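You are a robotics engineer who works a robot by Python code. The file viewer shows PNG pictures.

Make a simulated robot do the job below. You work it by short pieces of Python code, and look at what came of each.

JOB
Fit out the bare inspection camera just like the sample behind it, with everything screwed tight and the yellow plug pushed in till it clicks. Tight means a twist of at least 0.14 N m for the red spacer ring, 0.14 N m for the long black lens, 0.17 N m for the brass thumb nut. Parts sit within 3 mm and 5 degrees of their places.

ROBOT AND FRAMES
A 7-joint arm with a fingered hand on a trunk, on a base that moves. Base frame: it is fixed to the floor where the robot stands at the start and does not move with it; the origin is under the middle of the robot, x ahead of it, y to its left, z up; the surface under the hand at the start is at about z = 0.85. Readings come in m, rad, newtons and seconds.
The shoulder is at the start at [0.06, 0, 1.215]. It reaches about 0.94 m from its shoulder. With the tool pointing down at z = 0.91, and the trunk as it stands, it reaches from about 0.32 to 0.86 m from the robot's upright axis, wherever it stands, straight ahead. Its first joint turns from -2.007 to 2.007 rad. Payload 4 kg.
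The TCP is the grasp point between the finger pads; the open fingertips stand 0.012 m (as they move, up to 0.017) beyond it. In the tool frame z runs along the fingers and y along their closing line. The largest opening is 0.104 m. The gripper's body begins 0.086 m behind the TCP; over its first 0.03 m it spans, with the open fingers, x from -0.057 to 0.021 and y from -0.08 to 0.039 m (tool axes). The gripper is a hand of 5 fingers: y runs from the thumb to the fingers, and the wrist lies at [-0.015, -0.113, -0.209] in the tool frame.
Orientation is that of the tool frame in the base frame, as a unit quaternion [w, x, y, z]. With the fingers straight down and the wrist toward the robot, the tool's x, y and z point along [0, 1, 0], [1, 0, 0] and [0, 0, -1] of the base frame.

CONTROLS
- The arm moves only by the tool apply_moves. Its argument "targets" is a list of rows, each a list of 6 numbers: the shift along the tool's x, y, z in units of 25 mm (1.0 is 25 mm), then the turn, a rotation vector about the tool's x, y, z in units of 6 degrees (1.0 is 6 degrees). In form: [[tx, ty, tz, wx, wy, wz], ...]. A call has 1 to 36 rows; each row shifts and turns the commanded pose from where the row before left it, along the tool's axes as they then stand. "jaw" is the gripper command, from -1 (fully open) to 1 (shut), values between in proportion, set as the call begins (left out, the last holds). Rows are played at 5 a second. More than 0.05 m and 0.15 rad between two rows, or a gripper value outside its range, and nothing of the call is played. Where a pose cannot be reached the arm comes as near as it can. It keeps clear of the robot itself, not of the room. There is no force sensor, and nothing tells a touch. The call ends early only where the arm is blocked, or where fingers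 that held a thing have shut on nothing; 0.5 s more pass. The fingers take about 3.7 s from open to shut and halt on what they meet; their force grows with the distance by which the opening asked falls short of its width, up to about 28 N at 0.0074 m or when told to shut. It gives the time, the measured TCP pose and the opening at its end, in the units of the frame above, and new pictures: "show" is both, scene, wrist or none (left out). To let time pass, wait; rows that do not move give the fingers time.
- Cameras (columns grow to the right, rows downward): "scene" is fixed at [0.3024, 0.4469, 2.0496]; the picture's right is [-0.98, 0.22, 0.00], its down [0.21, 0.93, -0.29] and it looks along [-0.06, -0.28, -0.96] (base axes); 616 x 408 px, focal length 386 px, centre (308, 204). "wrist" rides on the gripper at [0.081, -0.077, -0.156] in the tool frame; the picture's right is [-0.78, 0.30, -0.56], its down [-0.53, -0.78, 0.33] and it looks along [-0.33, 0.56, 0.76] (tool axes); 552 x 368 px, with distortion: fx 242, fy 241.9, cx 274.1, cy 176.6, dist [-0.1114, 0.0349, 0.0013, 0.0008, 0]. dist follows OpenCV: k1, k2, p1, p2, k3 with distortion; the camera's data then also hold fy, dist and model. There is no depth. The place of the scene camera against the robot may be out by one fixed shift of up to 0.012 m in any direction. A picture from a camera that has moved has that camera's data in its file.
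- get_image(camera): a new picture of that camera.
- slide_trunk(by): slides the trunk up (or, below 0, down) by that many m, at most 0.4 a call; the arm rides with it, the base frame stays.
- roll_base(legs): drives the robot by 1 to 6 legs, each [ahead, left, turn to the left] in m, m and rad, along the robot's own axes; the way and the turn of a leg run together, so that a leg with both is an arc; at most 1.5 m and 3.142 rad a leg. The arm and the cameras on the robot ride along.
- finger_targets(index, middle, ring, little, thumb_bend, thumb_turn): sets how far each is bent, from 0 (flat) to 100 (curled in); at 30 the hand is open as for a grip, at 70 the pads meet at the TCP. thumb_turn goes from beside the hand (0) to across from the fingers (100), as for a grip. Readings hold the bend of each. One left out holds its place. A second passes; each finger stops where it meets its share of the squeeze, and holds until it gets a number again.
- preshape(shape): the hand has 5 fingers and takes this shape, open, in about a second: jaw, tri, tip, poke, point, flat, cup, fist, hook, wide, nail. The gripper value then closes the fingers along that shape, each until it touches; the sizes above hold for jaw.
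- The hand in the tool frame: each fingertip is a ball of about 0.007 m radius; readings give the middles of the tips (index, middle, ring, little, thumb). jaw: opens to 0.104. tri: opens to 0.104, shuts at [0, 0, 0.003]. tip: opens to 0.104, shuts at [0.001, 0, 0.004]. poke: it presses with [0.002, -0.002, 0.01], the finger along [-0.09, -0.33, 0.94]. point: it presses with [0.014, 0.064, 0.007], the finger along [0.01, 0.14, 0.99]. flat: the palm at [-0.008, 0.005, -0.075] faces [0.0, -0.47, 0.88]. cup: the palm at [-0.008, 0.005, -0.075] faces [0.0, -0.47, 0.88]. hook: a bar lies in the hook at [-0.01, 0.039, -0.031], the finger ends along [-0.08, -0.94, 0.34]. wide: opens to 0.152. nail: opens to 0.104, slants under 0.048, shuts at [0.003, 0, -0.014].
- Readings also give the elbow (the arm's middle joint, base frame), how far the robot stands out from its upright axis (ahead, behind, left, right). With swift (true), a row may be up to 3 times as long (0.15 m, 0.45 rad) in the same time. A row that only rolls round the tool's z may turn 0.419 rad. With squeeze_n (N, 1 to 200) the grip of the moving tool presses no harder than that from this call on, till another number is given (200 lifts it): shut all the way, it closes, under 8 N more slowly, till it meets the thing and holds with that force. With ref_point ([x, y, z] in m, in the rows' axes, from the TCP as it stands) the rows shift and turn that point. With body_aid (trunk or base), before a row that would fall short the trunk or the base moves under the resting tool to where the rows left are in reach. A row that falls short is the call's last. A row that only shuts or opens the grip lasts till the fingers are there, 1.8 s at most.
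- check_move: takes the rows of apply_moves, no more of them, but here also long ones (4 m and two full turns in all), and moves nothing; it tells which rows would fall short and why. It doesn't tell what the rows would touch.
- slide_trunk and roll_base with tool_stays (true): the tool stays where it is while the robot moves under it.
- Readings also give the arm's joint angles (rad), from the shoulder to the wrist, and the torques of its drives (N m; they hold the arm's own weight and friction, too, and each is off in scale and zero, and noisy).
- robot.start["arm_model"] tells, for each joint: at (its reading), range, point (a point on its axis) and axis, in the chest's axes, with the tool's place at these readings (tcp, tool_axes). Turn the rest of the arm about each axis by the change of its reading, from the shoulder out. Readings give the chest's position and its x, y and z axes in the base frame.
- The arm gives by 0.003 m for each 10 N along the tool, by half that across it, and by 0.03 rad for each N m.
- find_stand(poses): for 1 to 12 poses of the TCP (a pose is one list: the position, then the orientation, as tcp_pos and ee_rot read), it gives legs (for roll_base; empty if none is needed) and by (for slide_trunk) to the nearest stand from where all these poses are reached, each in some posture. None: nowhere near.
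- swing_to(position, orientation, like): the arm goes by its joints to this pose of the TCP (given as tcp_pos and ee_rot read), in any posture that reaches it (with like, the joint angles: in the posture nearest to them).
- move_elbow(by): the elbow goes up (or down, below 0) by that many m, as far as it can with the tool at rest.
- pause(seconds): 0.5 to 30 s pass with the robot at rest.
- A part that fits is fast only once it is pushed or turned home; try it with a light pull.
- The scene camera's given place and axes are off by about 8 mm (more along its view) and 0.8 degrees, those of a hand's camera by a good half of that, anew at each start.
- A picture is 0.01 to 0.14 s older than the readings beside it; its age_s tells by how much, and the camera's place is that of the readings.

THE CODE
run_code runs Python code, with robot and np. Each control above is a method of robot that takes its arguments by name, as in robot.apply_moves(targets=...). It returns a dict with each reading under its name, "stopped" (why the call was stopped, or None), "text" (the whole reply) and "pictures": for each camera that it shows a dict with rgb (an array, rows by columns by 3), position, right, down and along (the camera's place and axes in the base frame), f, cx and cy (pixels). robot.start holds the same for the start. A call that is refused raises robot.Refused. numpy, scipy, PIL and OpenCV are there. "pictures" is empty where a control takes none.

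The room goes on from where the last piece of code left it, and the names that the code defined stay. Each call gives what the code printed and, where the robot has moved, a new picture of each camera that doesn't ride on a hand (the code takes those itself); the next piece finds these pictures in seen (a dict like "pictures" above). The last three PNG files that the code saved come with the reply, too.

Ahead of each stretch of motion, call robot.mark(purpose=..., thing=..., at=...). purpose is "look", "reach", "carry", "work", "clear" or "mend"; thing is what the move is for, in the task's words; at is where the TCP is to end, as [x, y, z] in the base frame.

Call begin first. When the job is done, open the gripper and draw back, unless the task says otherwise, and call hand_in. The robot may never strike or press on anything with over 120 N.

Request:
begin()

```text
The code runs in /workdir/runs/start0.
clock: 0.0
tcp_pos: [0.425, -0.1993, 1.179]
ee_rot: [0.001, 0.707, 0.707, 0.0]
finger_gap: 0.1036
shape: jaw
bend: [30.0, 30.0, 30.0, 30.0, 30.0, 97.0]
fingertips: [[0.0052, 0.0584, 0.0023], [-0.0104, 0.0591, 0.0034], [-0.0276, 0.059, -0.0002], [-0.0426, 0.0567, -0.0189], [0.0, -0.0591, 0.002]]
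joint angles: [0.843, 0.077, 0.141, 2.019, 0.684, 0.644, -1.178]
joint torques: [0.25, -8.39, 0.33, -7.34, 0.43, -0.36, 0.02]
elbow: [0.0784, -0.0217, 1.5644]
trunk travel left (down, up): [-0.795, 0.195]
robot x, y, heading: [-0.001, -0.0035, 0.0]
stands out: [0.501, 0.276, 0.276, 0.276]
chest position: [0.0009, -0.0004, 1.2151]
chest axes: [[1.0, 0.0, -0.0007], [0.0, 1.0, -0.0001], [0.0007, 0.0001, 1.0]]
at 0 s; pictures: scene
```

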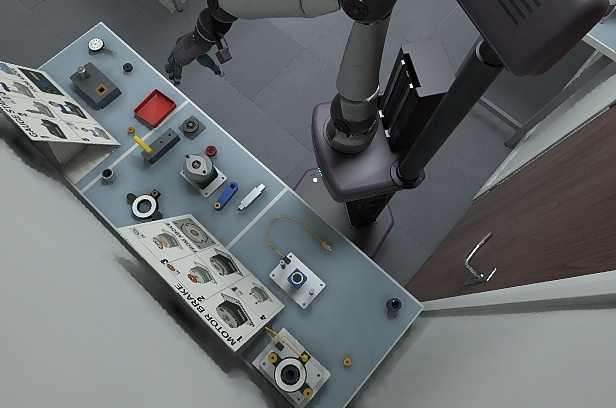

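```python
from PIL import Image
import json
print({k:v for k,v in robot.start.items() if k not in('pictures','text')})
s=robot.get_image(camera='scene'); w=robot.get_image(camera='wrist')
print(s.keys())
ps=s['pictures']['scene']; pw=w['pictures']['wrist']
print({k:v for k,v in ps.items() if k!='rgb'});print({k:v for k,v in pw.items() if k!='rgb'})
Image.fromarray(ps['rgb']).resize((1848,1224),Image.LANCZOS).save('s.png')
Image.fromarray(pw['rgb']).resize((1104,736),Image.LANCZOS).save('w.png')
Image.fromarray(ps['rgb'][200:408,230:430]).resize((1200,1248),Image.LANCZOS).save('s2.png')
```

```text
{'stopped': None, 'clock': 0.0, 'tcp_pos': [0.425, -0.1993, 1.179], 'ee_rot': [0.001, 0.707, 0.707, 0.0], 'finger_gap': 0.1036, 'shape': 'jaw', 'bend': [30.0, 30.0, 30.0, 30.0, 30.0, 97.0], 'fingertips': [[0.0052, 0.0584, 0.0023], [-0.0104, 0.0591, 0.0034], [-0.0276, 0.059, -0.0002], [-0.0426, 0.0567, -0.0189], [0.0, -0.0591, 0.002]], 'joint angles': [0.843, 0.077, 0.141, 2.019, 0.684, 0.644, -1.178], 'joint torques': [0.25, -8.39, 0.33, -7.34, 0.43, -0.36, 0.02], 'elbow': [0.0784, -0.0217, 1.5644], 'trunk travel left (down, up)': [-0.795, 0.195], 'robot x, y, heading': [-0.001, -0.0035, 0.0], 'stands out': [0.501, 0.276, 0.276, 0.276], 'chest position': [0.0009, -0.0004, 1.2151], 'chest axes': [[1.0, 0.0, -0.0007], [0.0, 1.0, -0.0001], [0.0007, 0.0001, 1.0]], 'arm_model': {'at': [0.84334, 0.07679, 0.14172, 2.01882, 0.68504, 0.6442, -1.17862], 'range': [[-1.95477, 1.95477], [-0.31416, 2.70526], [-2.56563, 2.56563], [0.03491, 2.6529], [-2.86234, 2.86234], [-2.00713, 2.00713], [-3.00197, 3.00197]], 'point': [[0.0592, -0.0001, -0.0998], [0.0592, -0.0001, 0.0002], [0.0645, -0.0062, 0.1048], [0.0768, -0.0202, 0.3491], [0.1513, -0.0824, 0.2931], [0.3095, -0.2144, 0.1741], [0.3517, -0.2144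, 0.1182]], 'axis': [[0.0007, 0.0001, -1.0], [0.7469, 0.6649, 0.0006], [0.0503, -0.0574, 0.9971], [0.6457, 0.7635, 0.0114], [0.6649, -0.5549, -0.5], [0.7376, 0.3822, 0.5566], [0.6024, 0.0001, -0.7982]], 'slides': [False, False, False, False, False, False, False], 'tcp': [0.4231, -0.1994, -0.035], 'tool_axes': [[-0.0001, 1.0, 0.0001], [1.0, 0.0001, 0.0007], [0.0007, 0.0001, -1.0]]}}
dict_keys(['stopped', 'text', 'taken', 'pictures'])
{'position': array([0.3024, 0.4469, 2.0496]), 'right': array([-0.9753,  0.2208,  0.    ]), 'down': array([ 0.2115,  0.9343, -0.287 ]), 'along': array([-0.0634, -0.2799, -0.9579]), 'f': 386.5, 'cx': 308.0, 'cy': 204.0, 'age_s': 0.063}
{'position': array([ 0.3465, -0.1176,  1.3348]), 'right': array([ 0.2951, -0.7767,  0.5565]), 'down': array([-0.7778, -0.5335, -0.3323]), 'along': array([ 0.555 , -0.3348, -0.7615]), 'f': 242.0, 'cx': 274.1, 'cy': 176.6, 'fy': 241.9, 'dist': array([-0.1114,  0.0349,  0.0013,  0.0008,  0.    ]), 'model': 'radial', 'age_s': 0.028}
at 0 s; pictures: s.png, w.png, s2.png
```

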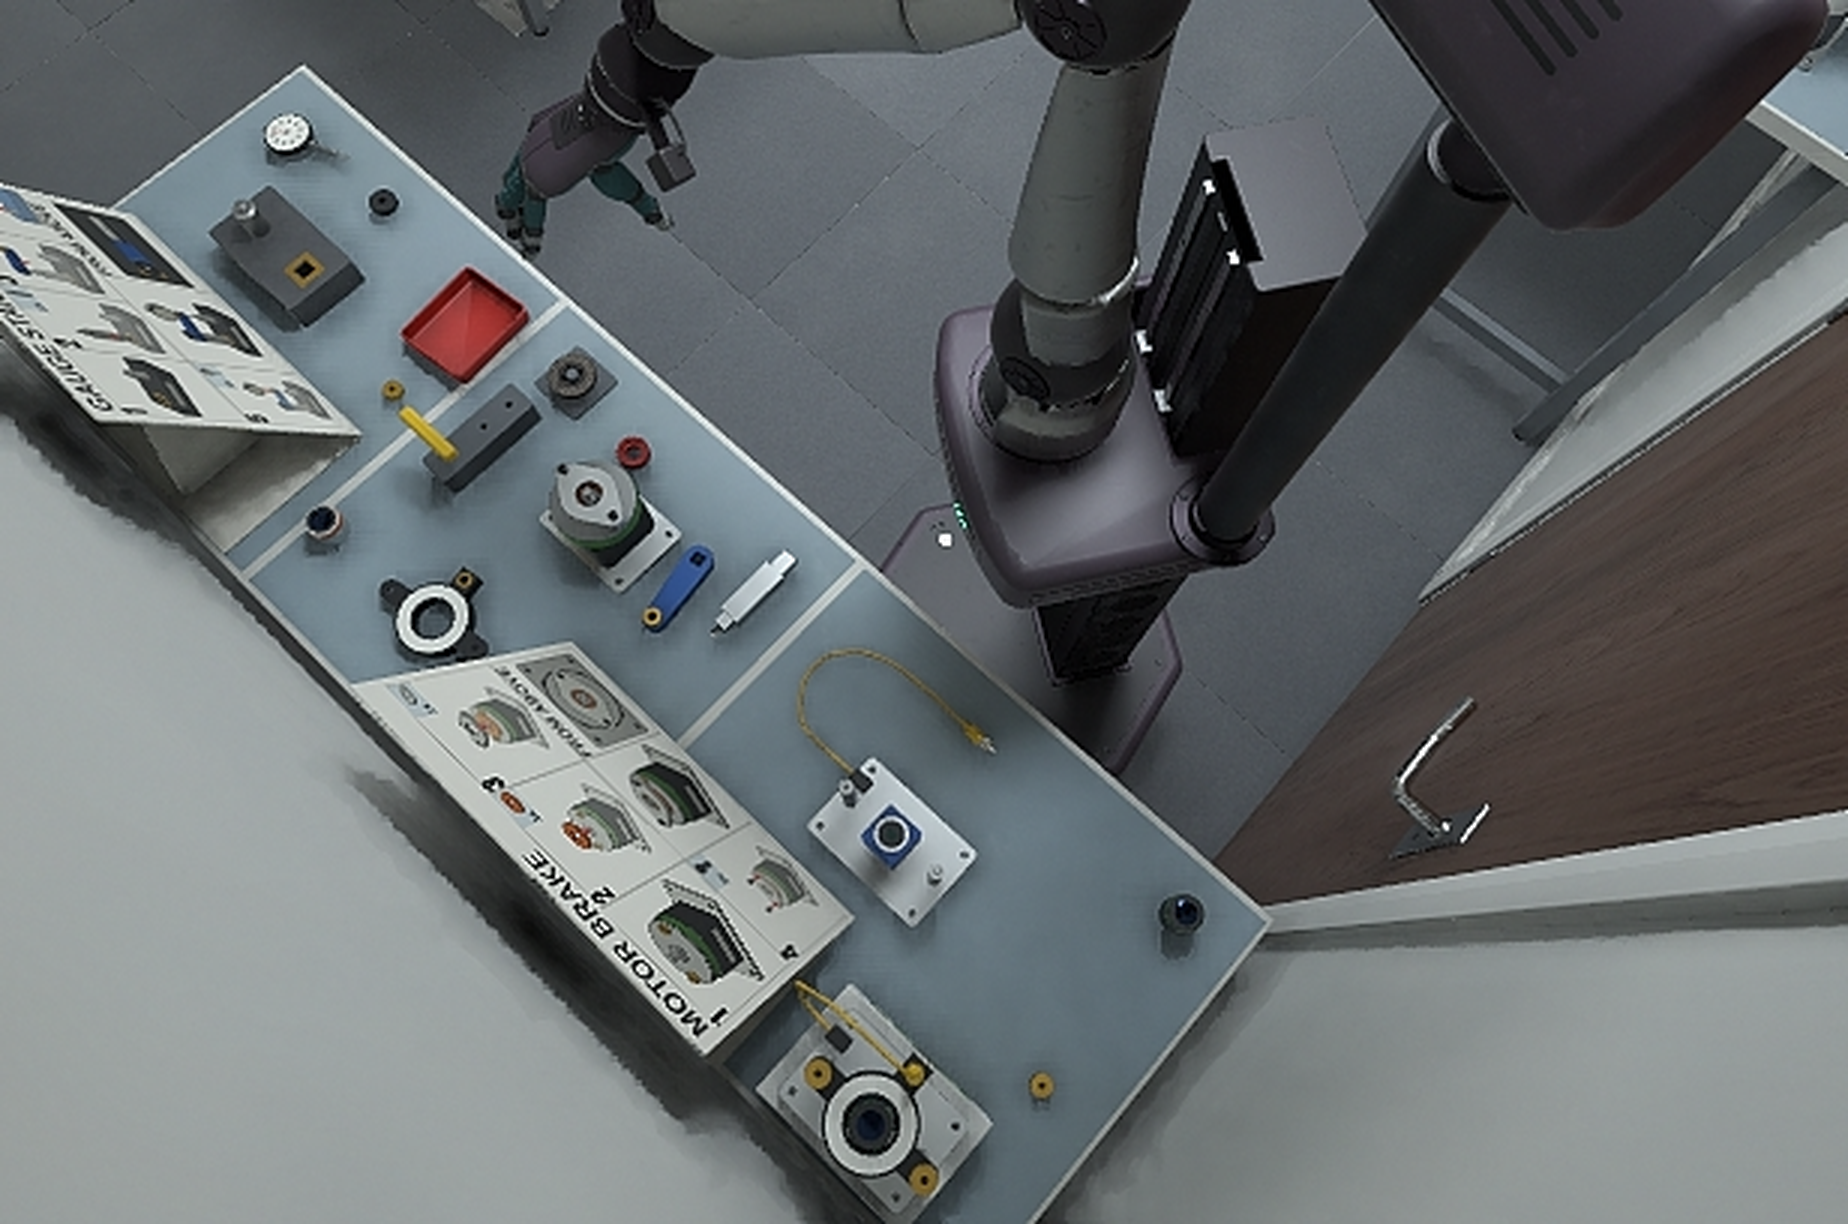

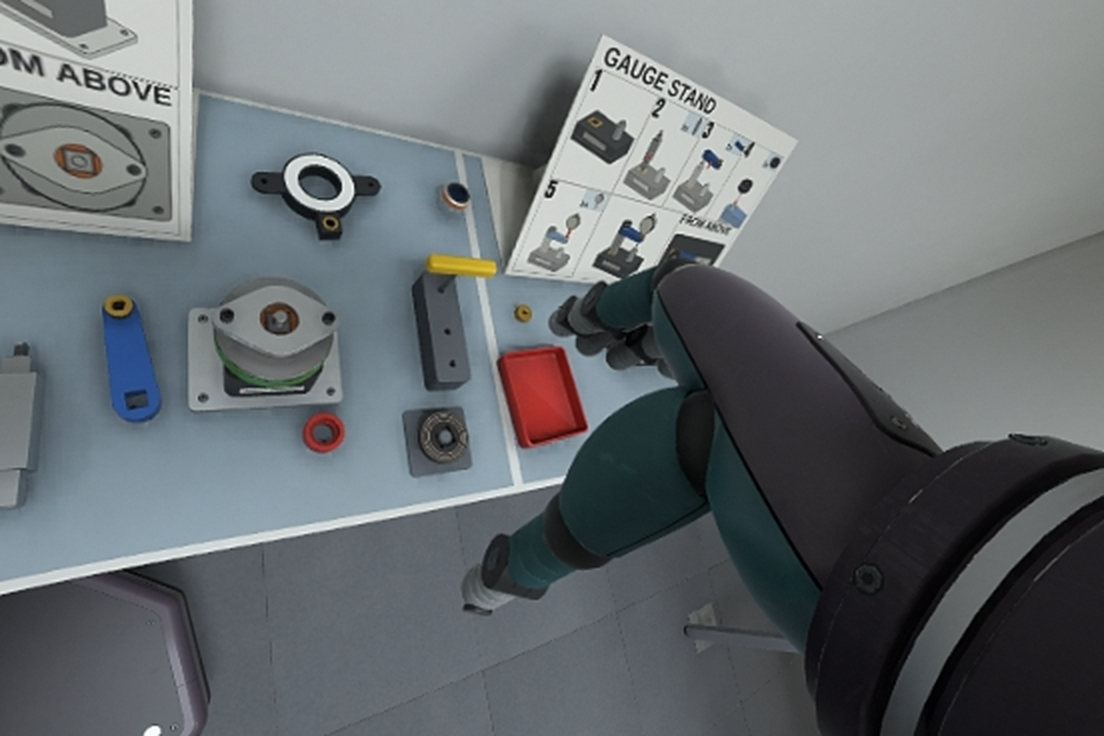

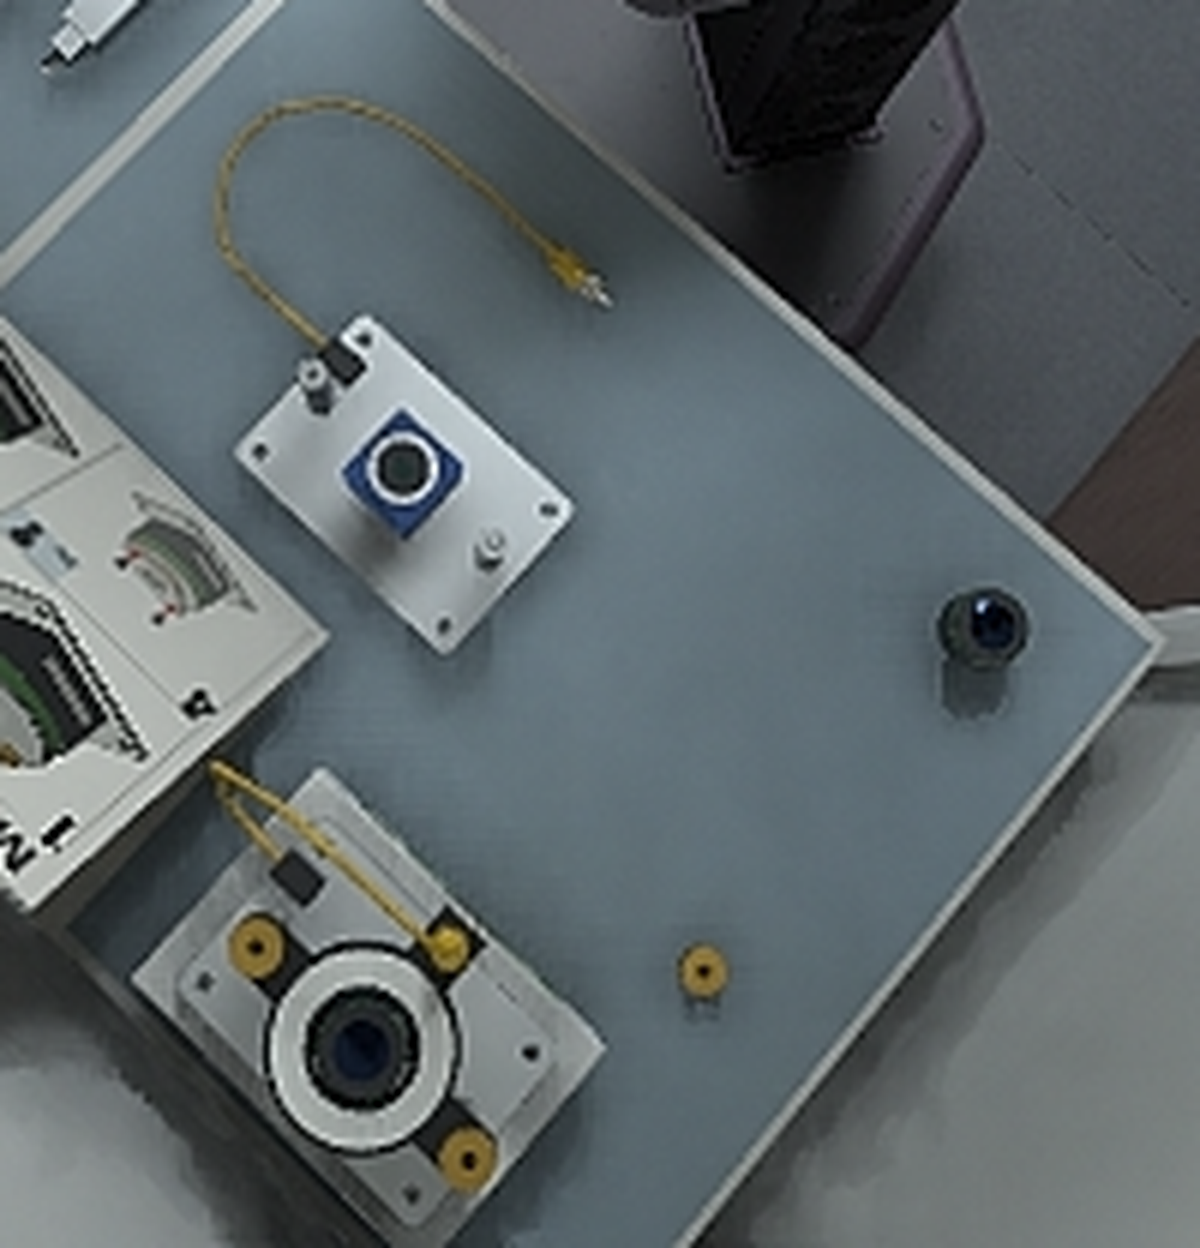

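```python
import cv2
from scipy.spatial.transform import Rotation as Rot
np.set_printoptions(precision=4,suppress=True,linewidth=150)
def camR(p): return np.array([p['right'],p['down'],p['along']]).T
def ray(p,u,v):
    if 'dist' in p:
        K=np.array([[p['f'],0,p['cx']],[0,p['fy'],p['cy']],[0,0,1]])
        xy=cv2.undistortPointsIter(np.array([[[u,v]]],float),K,np.array(p['dist'],float),None,None,(3,100,1e-10))[0,0]
    else: xy=[(u-p['cx'])/p['f'],(v-p['cy'])/p['f']]
    d=camR(p)@np.array([xy[0],xy[1],1.]); return d/np.linalg.norm(d)
def onz(p,u,v,z):
    d=ray(p,u,v); o=np.array(p['position']); return o+d*(z-o[2])/d[2]
def proj(p,P):
    P=np.atleast_2d(P); q=(P-np.array(p['position']))@np.linalg.inv(camR(p)).T
    x=q[:,0]/q[:,2]; y=q[:,1]/q[:,2]
    if 'dist' in p:
        k1,k2,p1,p2,k3=p['dist']; r2=x*x+y*y; k=1+k1*r2+k2*r2*r2+k3*r2**3
        x,y=x*k+2*p1*x*y+p2*(r2+2*x*x), y*k+p1*(r2+2*y*y)+2*p2*x*y
    return np.c_[x*p['f']+p['cx'], y*p.get('fy',p['f'])+p['cy']]
pts={'corner_near_right':(303,66),'corner_near_left':(1272,918),'far_right':(115,207),'far_mid':(245,575),'red':(633,452),'light':(433,618),'shortlens':(325,522),'nutA':(393,390),'nutB':(1042,1086),'lens':(1181,915),'cam':(891,835),'plug':(978,735),'sample':(870,1125),'post1':(849,790),'post2':(935,875),'cardL':(853,918),'cardR':(573,643),'left_edge':(1030,1222)}
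for k,(u,v) in pts.items(): print(k,onz(ps,u/3-.33,v/3-.33,.85))
for k,(u,v) in {'red':(324,432),'light':(317,183),'nutA':(523,312),'shortlens':(455,195)}.items(): print(k,onz(pw,u/2-.25,v/2-.25,.86))
def topview(p,c,half,z,res=0.001,ang=0):
    n=int(2*half/res); a=(np.arange(n)-n/2)*res
    A,B=np.meshgrid(a,a)
    ca,sa=np.cos(ang),np.sin(ang)
    X=c[0]-B*ca+A*sa; Y=c[1]-B*sa-A*ca
    uv=proj(p,np.c_[X.ravel(),Y.ravel(),np.full(X.size,z)]).reshape(n,n,2).astype(np.float32)
    return cv2.remap(p['rgb'],uv[...,0],uv[...,1],cv2.INTER_CUBIC)
Image.fromarray(topview(ps,(0.3,0.1),0.9,0.85,0.0015)).save('t.png')
```

```text
corner_near_right [ 0.8275 -0.7769  0.85  ]
corner_near_left [-0.0454  0.484   0.85  ]
far_right [ 1.0633 -0.6182  0.85  ]
far_mid [ 0.9368 -0.1096  0.85  ]
red [ 0.5021 -0.161   0.85  ]
light [ 0.7418 -0.0153  0.85  ]
shortlens [ 0.847  -0.1526  0.85  ]
nutA [ 0.7587 -0.2985  0.85  ]
nutB [0.2181 0.5847 0.85  ]
lens [0.0426 0.4611 0.85  ]
cam [0.3091 0.3196 0.85  ]
plug [0.1983 0.2387 0.85  ]
sample [0.3867 0.582  0.85  ]
post1 [0.3417 0.2652 0.85  ]
post2 [0.2742 0.3685 0.85  ]
cardL [0.3637 0.3914 0.85  ]
cardR [0.5983 0.0458 0.85  ]
left_edge [0.2584 0.6967 0.85  ]
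red [ 0.4716 -0.1407  0.86  ]
light [0.7059 0.0112 0.86  ]
nutA [ 0.7242 -0.2717  0.86  ]
shortlens [ 0.819  -0.1198  0.86  ]
at 0 s; pictures: t.png
```

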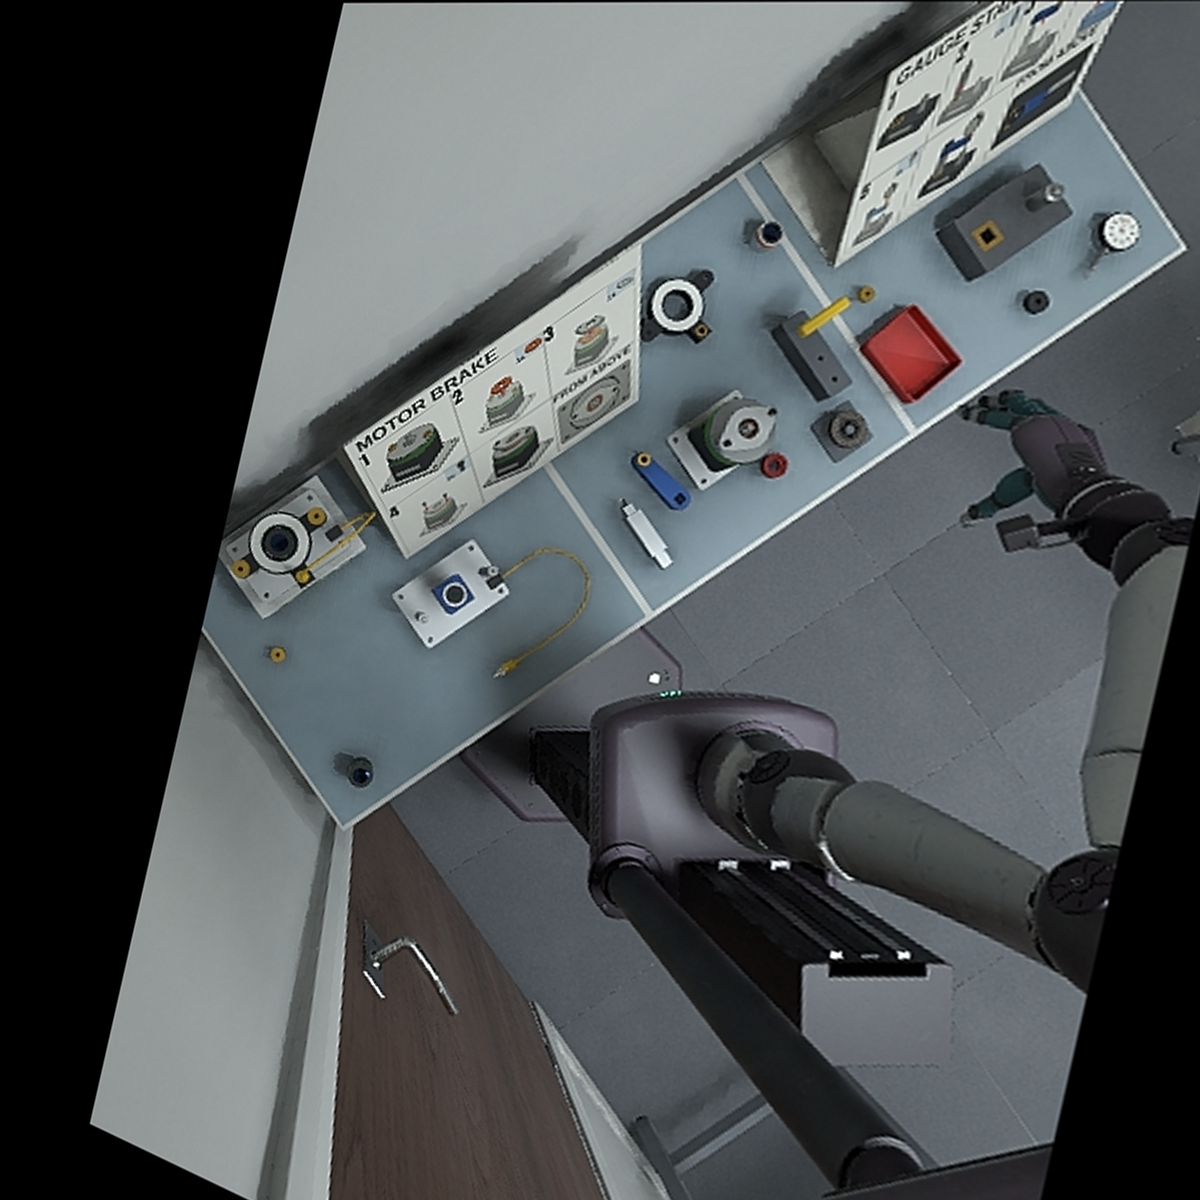

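```python
def crop(p,u,v,h,s=8,name=None,grid=True,hv=None,gamma=1.0):
    rgb=p['rgb'] if isinstance(p,dict) else p
    hv=hv or h
    u0=int(round(u-h));v0=int(round(v-hv))
    M=np.array([[s,0,-(u0-.5)*s-.5],[0,s,-(v0-.5)*s-.5]],float)
    im=cv2.warpAffine(rgb,M,(int(2*h*s),int(2*hv*s)),flags=cv2.INTER_CUBIC)
    if gamma!=1: im=(255*(im/255.)**gamma).astype(np.uint8)
    if grid:
        st=10 if s>=5 else 50
        for x in range((u0//st+1)*st,u0+2*h,st):
            X=int((x-u0+.5)*s); cv2.line(im,(X,0),(X,8),(255,255,0),1); cv2.putText(im,str(x),(X-12,20),0,0.4,(255,255,0),1)
        for y in range((v0//st+1)*st,v0+2*hv,st):
            Y=int((y-v0+.5)*s); cv2.line(im,(0,Y),(8,Y),(255,255,0),1); cv2.putText(im,str(y),(10,Y+4),0,0.4,(255,255,0),1)
    if name: Image.fromarray(im).save(name)
    return im
a=np.hstack([crop(pw,162,216,20,15),crop(pw,261,156,20,15),crop(pw,227,98,20,15)])
Image.fromarray(a).save('a.png')
crop(pw,158,96,40,14,'b.png',gamma=.7)
crop(ps,290,365,45,13,'c.png',gamma=.8)
```

```text
at 0 s; pictures: a.png, b.png, c.png
```

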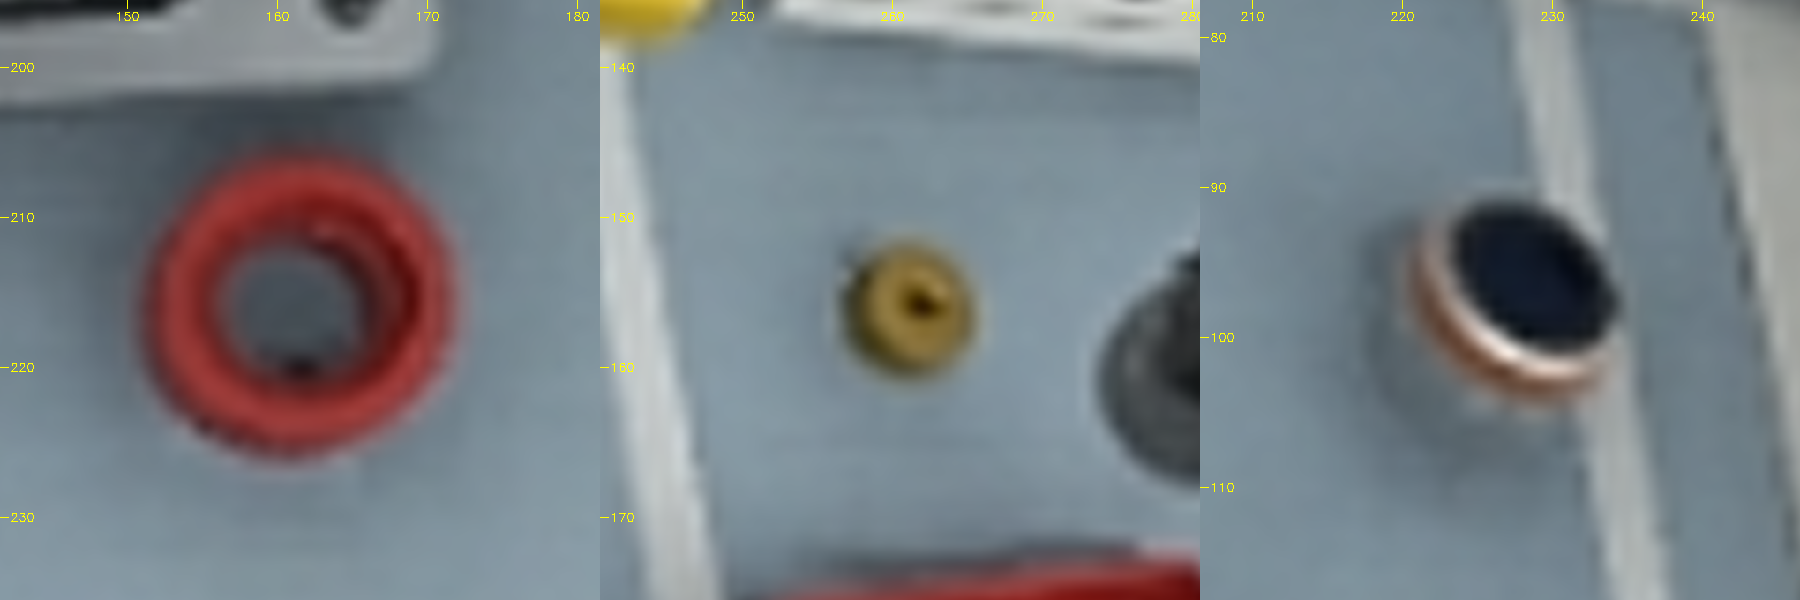

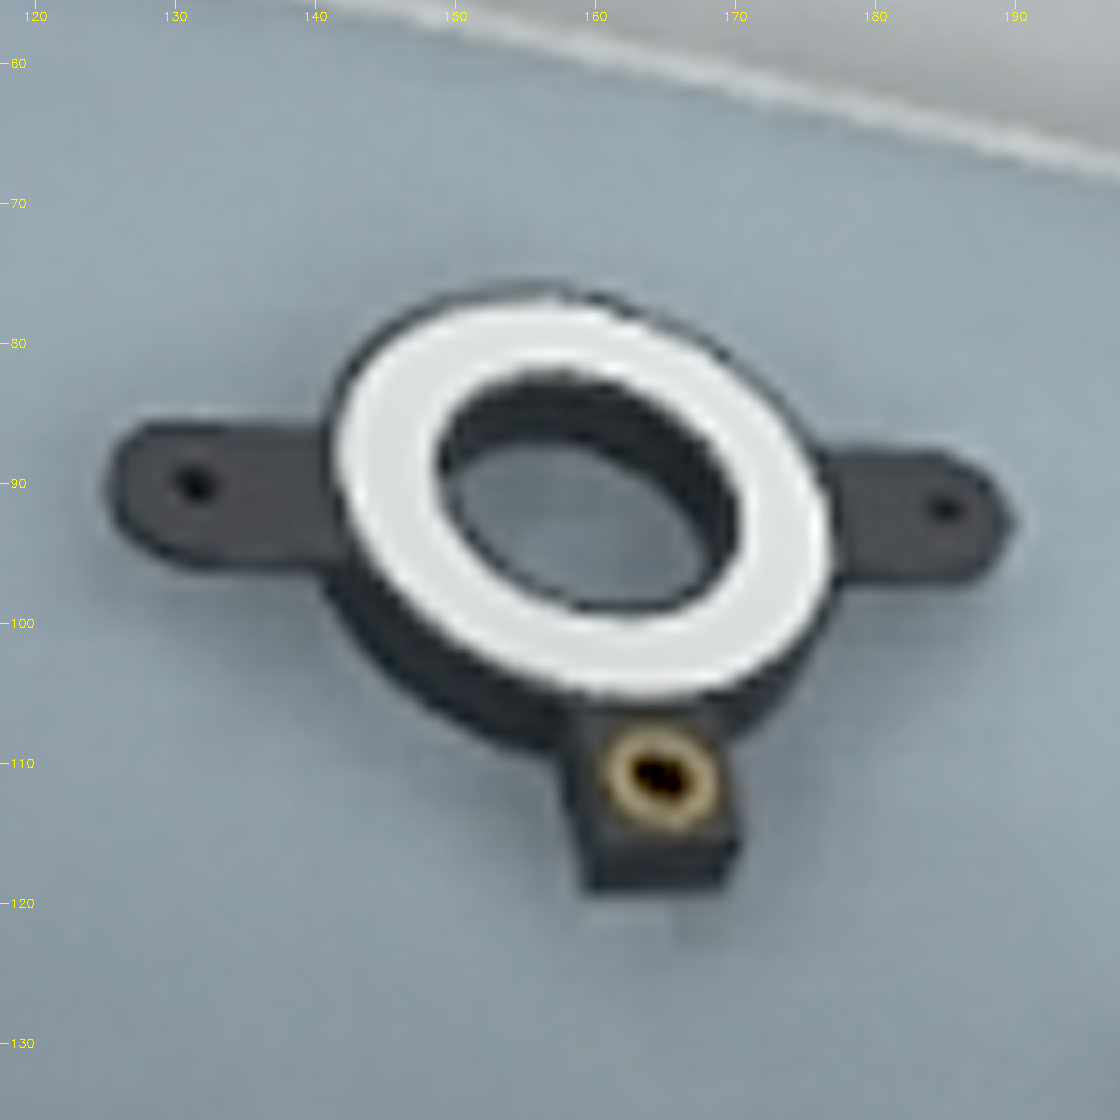

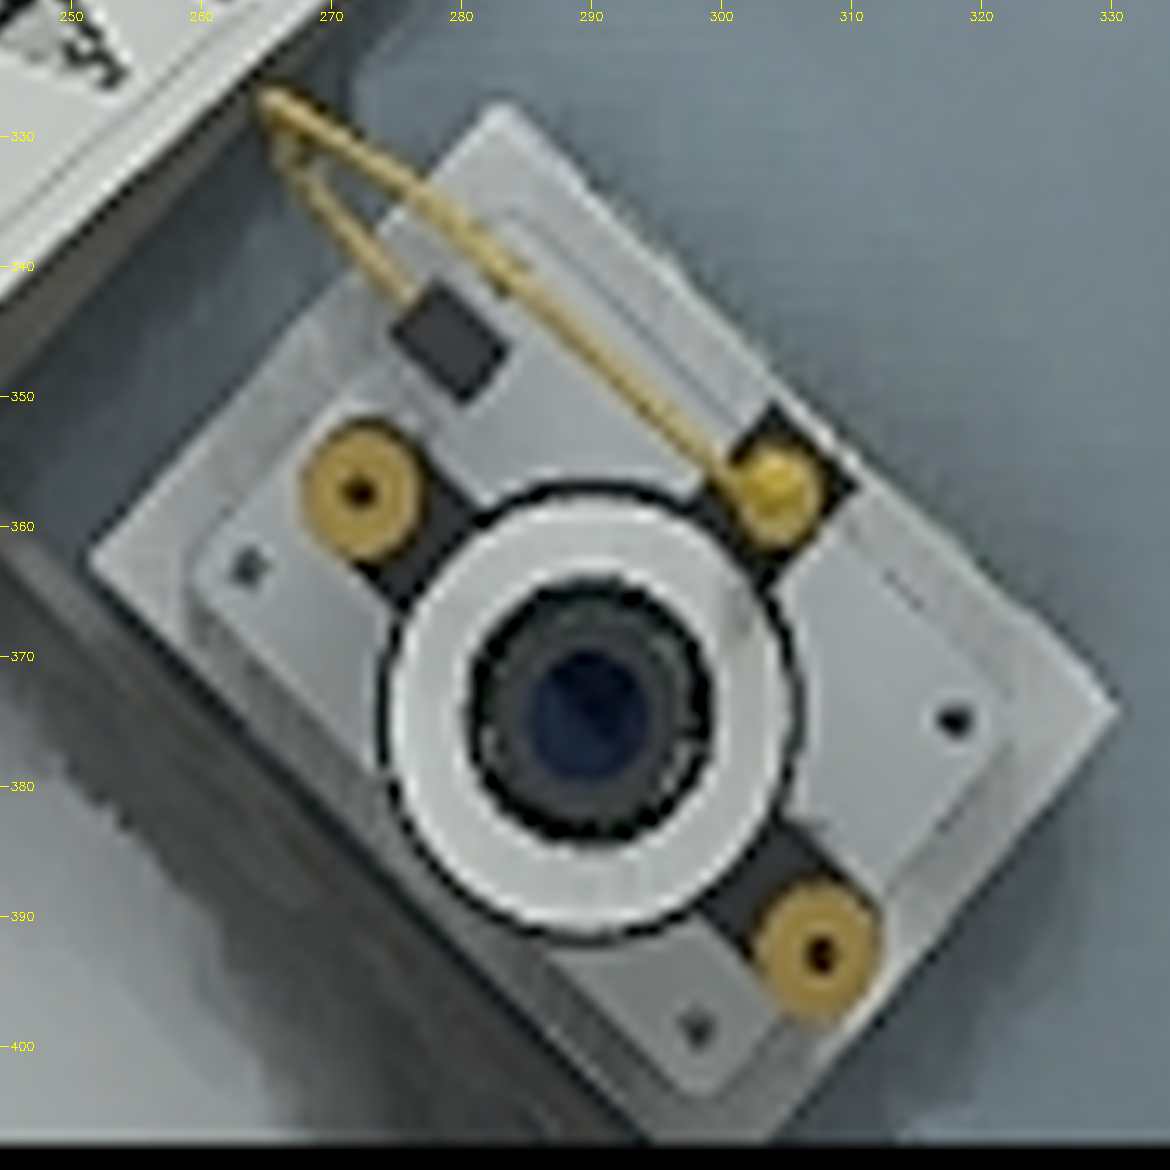

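```python
from scipy.optimize import least_squares
AM=robot.start['arm_model']
Q0=np.array(AM['at']); QR=np.array(AM['range']); PT=np.array(AM['point']); AX=np.array(AM['axis']); AX/=np.linalg.norm(AX,axis=1)[:,None]
def fk(q,chest=np.array([0.0009,-0.0004,1.2151]),CR=np.eye(3),allp=False):
    R=np.eye(3); t=np.zeros(3); P=[]
    for i in range(7):
        P.append(R@PT[i]+t)
        Ri=Rot.from_rotvec(AX[i]*(q[i]-Q0[i])).as_matrix()
        t=t+R@(PT[i]-Ri@PT[i]); R=R@Ri
    p=R@np.array(AM['tcp'])+t; Rt=R@np.array(AM['tool_axes']).T
    if allp: return CR@p+chest,CR@Rt,np.array(P)@CR.T+chest
    return CR@p+chest,CR@Rt
def Ryaw(deg):
    a=np.radians(deg); return np.array([[-np.sin(a),np.cos(a),0],[np.cos(a),np.sin(a),0],[0,0,-1.]]).T
def q2R(q): return Rot.from_quat([q[1],q[2],q[3],q[0]]).as_matrix()
def R2q(R): q=Rot.from_matrix(R).as_quat(); return [q[3],q[0],q[1],q[2]]
def ik(p,R,q0,**kw):
    def f(q):
        a,B=fk(q,**kw); return np.r_[(a-p)*10,Rot.from_matrix(B@R.T).as_rotvec(),1e-3*(q-q0)]
    r=least_squares(f,np.clip(q0,QR[:,0]+1e-3,QR[:,1]-1e-3),bounds=(QR[:,0],QR[:,1]))
    return r.x,np.linalg.norm(r.fun[:6])
def rows_between(poses):
    rows=[]
    for (p0,R0),(p1,R1) in zip(poses[:-1],poses[1:]):
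        rows.append(list(R0.T@(np.array(p1)-p0)/0.025)+list(Rot.from_matrix(R0.T@R1).as_rotvec()/np.radians(6)))
    return [[float(x) for x in r] for r in rows]
cur=(np.array(robot.start['tcp_pos']),q2R(robot.start['ee_rot']))
C=np.array([0.29,0.335,0.93])
for seq in (range(30,200,10),range(30,-130,-10)):
    poses=[cur,(C+[0.1,-0.2,0.15],Ryaw(15))]+[(C,Ryaw(y)) for y in seq]
    r=robot.check_move(targets=rows_between(poses)); print(r['text']); print(r.keys())
for seq in (range(30,220,20),range(30,-150,-20)):
    q=Q0.copy()
    for t in np.linspace(0,1,6): q,e=ik(cur[0]*(1-t)+C*t,Ryaw(30*t),q)
    for y in seq:
        q,e=ik(C,Ryaw(y),q); print(y,q.round(2),round(e,3),fk(q,allp=True)[2][3])
```

```text
every row is in reach
fingertips at the last pose, as now bent (base frame): [[0.233, 0.319, 0.928], [0.229, 0.336, 0.927], [0.226, 0.353, 0.931], [0.225, 0.368, 0.95], [0.347, 0.346, 0.929]]
dict_keys(['stopped', 'text', 'every row is in reach', 'fingertips at the last pose, as now bent (base frame)', 'pictures'])
every row is in reach
fingertips at the last pose, as now bent (base frame): [[0.265, 0.282, 0.928], [0.25, 0.29, 0.927], [0.235, 0.298, 0.931], [0.223, 0.307, 0.95], [0.318, 0.386, 0.929]]
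dict_keys(['stopped', 'text', 'every row is in reach', 'fingertips at the last pose, as now bent (base frame)', 'pictures'])
30 [-0.31  0.99  0.87  2.23  0.93 -0.98 -0.87] 0.0 [0.3396 0.088  1.4063]
50 [-0.2   0.96  0.83  2.25  0.7  -0.73 -1.07] 0.0 [0.3415 0.0558 1.4155]
70 [-0.11  0.94  0.8   2.21  0.5  -0.43 -1.26] 0.0 [0.3418 0.0298 1.4206]
90 [-0.06  0.95  0.77  2.13  0.33 -0.11 -1.43] 0.0 [0.3431 0.0167 1.4204]
110 [-0.06  0.97  0.76  2.01  0.18  0.2  -1.58] 0.0 [0.348  0.0162 1.4135]
130 [-0.09  1.01  0.75  1.88  0.05  0.49 -1.73] 0.0 [0.3552 0.0266 1.4013]
150 [-0.15  1.06  0.76  1.74 -0.07  0.76 -1.89] 0.0 [0.3616 0.0461 1.3866]
170 [-0.23  1.11  0.76  1.62 -0.18  1.   -2.05] 0.0 [0.3643 0.072  1.3722]
190 [-0.32  1.14  0.77  1.52 -0.29  1.2  -2.23] 0.0 [0.362  0.1007 1.3604]
210 [-0.41  1.17  0.77  1.46 -0.42  1.36 -2.42] 0.0 [0.3548 0.1286 1.3528]
30 [-0.31  0.99  0.87  2.23  0.93 -0.98 -0.87] 0.0 [0.3396 0.088  1.4063]
10 [-0.41  1.03  0.89  2.15  1.18 -1.19 -0.69] 0.0 [0.336  0.1185 1.3947]
-10 [-0.48  1.08  0.92  2.04  1.41 -1.34 -0.51] 0.0 [0.3334 0.142  1.3809]
-30 [-0.53  1.13  0.93  1.9   1.61 -1.46 -0.34] 0.0 [0.3331 0.158  1.3663]
-50 [-0.55  1.17  0.94  1.77  1.8  -1.55 -0.17] 0.0 [0.3353 0.1667 1.3522]
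-70 [-0.54  1.21  0.94  1.64  1.98 -1.61  0.01] 0.0 [0.3401 0.1686 1.3394]
-90 [-0.52  1.24  0.94  1.54  2.14 -1.63  0.21] 0.0 [0.3475 0.1635 1.329 ]
-110 [-0.47  1.26  0.95  1.47  2.3  -1.61  0.41] 0.0 [0.3568 0.1512 1.3219]
-130 [-0.41  1.27  0.95  1.44  2.44 -1.54  0.62] 0.0 [0.367  0.1317 1.3191]
at 0 s; pictures: scene
```

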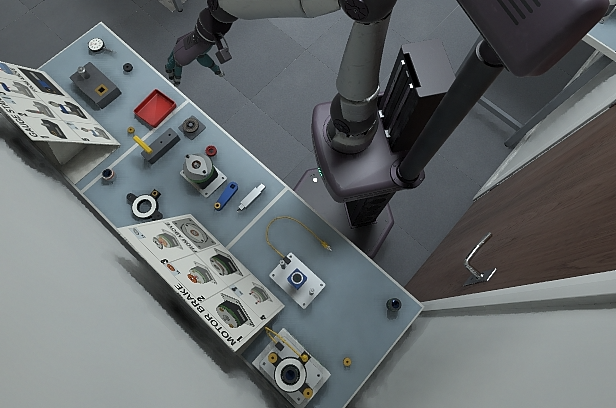

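```python
import pickle
LOG=[]; PICS=[]
class S: pass
st=S(); st.r=robot.start; st.cp=np.array(robot.start['tcp_pos']); st.cR=q2R(robot.start['ee_rot'])
def meas(r=None):
    r=r or st.r; return np.array(r['tcp_pos']),q2R(r['ee_rot'])
def yawof(R): return np.degrees(np.arctan2(R[1,1],R[0,1]))
def addpic(p,tag=''):
    p=dict(p); p['tp'],p['tR']=meas(); p['tips']=np.array(st.r['fingertips']); p['tag']=tag; p['q']=np.array(st.r['joint angles']); PICS.append(p); return p
addpic(pw,'start')
def snap(tag=''):
    p=addpic(robot.get_image(camera='wrist')['pictures']['wrist'],tag); print('pic',len(PICS)-1,tag); return p
def rep(r,quiet=False):
    st.r=r; LOG.append({k:v for k,v in r.items() if k!='pictures'}); LOG[-1]['cp']=st.cp.copy(); LOG[-1]['cR']=st.cR.copy()
    p,R=meas(r)
    if not quiet or r['stopped']:
        print('t',r['clock'],'p',p,'yaw %.1f'%yawof(R),'dp(mm)',((p-st.cp)*1e3).round(1),'dR(mrad)',(Rot.from_matrix(R@st.cR.T).as_rotvec()*1e3).round(1),'gap',r['finger_gap'],'bend',r['bend'],'tq',r['joint torques'],'STOP '+str(r['stopped']) if r['stopped'] else '')
    return r
def plan(wps,v=0.04,w=0.13,ease=True,blend=True):
    # wps: list of (p,R); returns poses at the row rate
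    P=[(st.cp,st.cR)]+[(np.array(p,float),R) for p,R in wps]
    d=[max(np.linalg.norm(b[0]-a[0])/v,Rot.from_matrix(a[1].T@b[1]).magnitude()/w,1e-6) for a,b in zip(P[:-1],P[1:])]
    T=np.r_[0,np.cumsum(d)]; tot=T[-1]
    if ease and tot>1.5:
        n=int(np.ceil(tot+2)); 
        while True:
            sp=np.minimum(1,np.minimum(np.arange(1,n+1),np.arange(n,0,-1))/3.)
            if sp.sum()>=tot: break
            n+=1
    else: n=max(1,int(np.ceil(tot-1e-6))); sp=np.ones(n)
    s=np.cumsum(sp)/sp.sum()*tot
    def at(x):
        x=min(max(x,0),tot); i=min(np.searchsorted(T,x,side='right')-1,len(d)-1); f=(x-T[i])/d[i]
        a,b=P[i],P[i+1]; return a[0]*(1-f)+b[0]*f,a[1]@Rot.from_rotvec(Rot.from_matrix(a[1].T@b[1]).as_rotvec()*f).as_matrix()
    out=[]
    for x in s:
        p,R=at(x)
        if blend and len(wps)>1:
            h=min(1.0,x,tot-x); p=np.mean([at(x+k*h)[0] for k in np.linspace(-1,1,7)],axis=0)
        out.append((p,R))
    return out
def play(poses,quiet=False,**kw):
    r=None
    for i in range(0,len(poses),36):
        ch=poses[i:i+36]; rows=rows_between([(st.cp,st.cR)]+ch)
        r=robot.apply_moves(targets=rows,**kw); st.cp,st.cR=np.array(ch[-1][0]),ch[-1][1]
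        rep(r,quiet)
        if r['stopped']: print(r['text']); st.cp,st.cR=meas(r); break
    return r
def go(wps,v=0.04,w=0.13,ease=True,quiet=False,**kw): return play(plan(wps,v,w,ease),quiet,**kw)
def chk(wps):
    print(robot.check_move(targets=rows_between([(st.cp,st.cR)]+[(np.array(p,float),R) for p,R in wps]))['text'])
def jw(gap): return float(np.clip(1-2*gap/0.104,-1,1))
def hold(n=1,quiet=False,**kw): return play([(st.cp,st.cR)]*n,quiet,**kw)
BA=np.radians(34.7); U=np.array([np.cos(BA),np.sin(BA),0]); V=np.array([-np.sin(BA),np.cos(BA),0]); Z=np.array([0,0,1.])
chk([([0.474,-0.143,0.96],Ryaw(-50)),([0.474,-0.143,0.87],Ryaw(-50))])
robot.mark(purpose='reach',thing='red spacer ring',at=[0.474,-0.143,0.87])
r=rep(robot.preshape(shape='tri')); print(r['text'])
go([([0.452,-0.168,1.06],Ryaw(-27))],jaw=jw(0.06)); p1=snap('ring1')
go([([0.474,-0.143,0.96],Ryaw(-50))]); p2=snap('ring2')
print(st.r['text'])
def full(p,name,s=2,gamma=1.0): return crop(p,276,184,276,s,name,hv=184,gamma=gamma)
full(p1,'a.png');full(p2,'b.png');
```

```text
every row is in reach
fingertips at the last pose, as now bent (base frame): [[0.514, -0.183, 0.867], [0.502, -0.195, 0.866], [0.489, -0.206, 0.87], [0.476, -0.214, 0.889], [0.435, -0.097, 0.868]]
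t 0.9 p [ 0.4248 -0.1989  1.1787] yaw 0.0 dp(mm) [-0.2  0.4 -0.3] dR(mrad) [1.4 1.4 0. ] gap 0.102 bend [31.0, 30.0, 92.0, 92.0, 30.0, 97.0] tq [0.1, -8.5, 0.32, -7.53, 0.4, -0.34, -0.01] 
clock: 0.9
tcp_pos: [0.4248, -0.1989, 1.1787]
ee_rot: [0.0, 0.707, 0.707, 0.0]
finger_gap: 0.102
shape: tri
bend: [31.0, 30.0, 92.0, 92.0, 30.0, 97.0]
fingertips: [[0.0085, 0.0583, 0.0039], [-0.0089, 0.0593, 0.0042], [-0.0246, -0.0082, -0.0497], [-0.0362, -0.0085, -0.0547], [0.0, -0.0591, 0.002]]
joint angles: [0.843, 0.077, 0.141, 2.021, 0.684, 0.642, -1.178]
joint torques: [0.1, -8.5, 0.32, -7.53, 0.4, -0.34, -0.01]
elbow: [0.0784, -0.0217, 1.5644]
trunk travel left (down, up): [-0.795, 0.195]
robot x, y, heading: [-0.001, -0.0035, 0.0]
stands out: [0.501, 0.276, 0.276, 0.276]
chest position: [0.0009, -0.0004, 1.2151]
chest axes: [[1.0, 0.0, -0.0007], [0.0, 1.0, -0.0001], [0.0007, 0.0001, 1.0]]
t 3.3 p [ 0.4501 -0.1678  1.0599] yaw -26.8 dp(mm) [-1.9  0.2 -0.1] dR(mrad) [3.4 2.1 3.2] gap 0.0586 bend [47.0, 47.0, 95.0, 96.0, 48.0, 100.0] tq [-0.23, -10.89, -0.22, -5.48, -0.01, -0.71, 0.04] 
pic 1 ring1
t 5.0 p [ 0.4716 -0.1453  0.9605] yaw -50.1 dp(mm) [-2.4 -2.3  0.5] dR(mrad) [-1.2 -2.6 -2.1] gap 0.0586 bend [47.0, 47.0, 95.0, 96.0, 48.0, 100.0] tq [-0.22, -13.75, -1.68, -3.91, -0.04, -0.92, 0.05] 
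pic 2 ring2
clock: 5.0
tcp_pos: [0.4716, -0.1453, 0.9605]
ee_rot: [0.001, 0.94, 0.341, 0.001]
finger_gap: 0.0586
shape: tri
bend: [47.0, 47.0, 95.0, 96.0, 48.0, 100.0]
fingertips: [[0.0092, 0.0371, 0.0041], [-0.0088, 0.037, 0.0043], [-0.0258, -0.0076, -0.054], [-0.0372, -0.008, -0.062], [0.0009, -0.0362, 0.0034]]
joint angles: [-0.084, 0.661, -0.326, 2.14, 1.054, -0.258, -0.347]
joint torques: [-0.22, -13.75, -1.68, -3.91, -0.04, -0.92, 0.05]
elbow: [0.2728, 0.0179, 1.4923]
joints allow a turn about the tool's z of: [0.0, -4.363]
trunk travel left (down, up): [-0.795, 0.195]
robot x, y, heading: [-0.001, -0.0035, 0.0]
stands out: [0.524, 0.276, 0.276, 0.276]
chest position: [0.0016, -0.0001, 1.2138]
chest axes: [[1.0, 0.0, -0.0016], [0.0, 1.0, -0.0007], [0.0016, 0.0007, 1.0]]
at 5 s; pictures: scene, a.png, b.png
```

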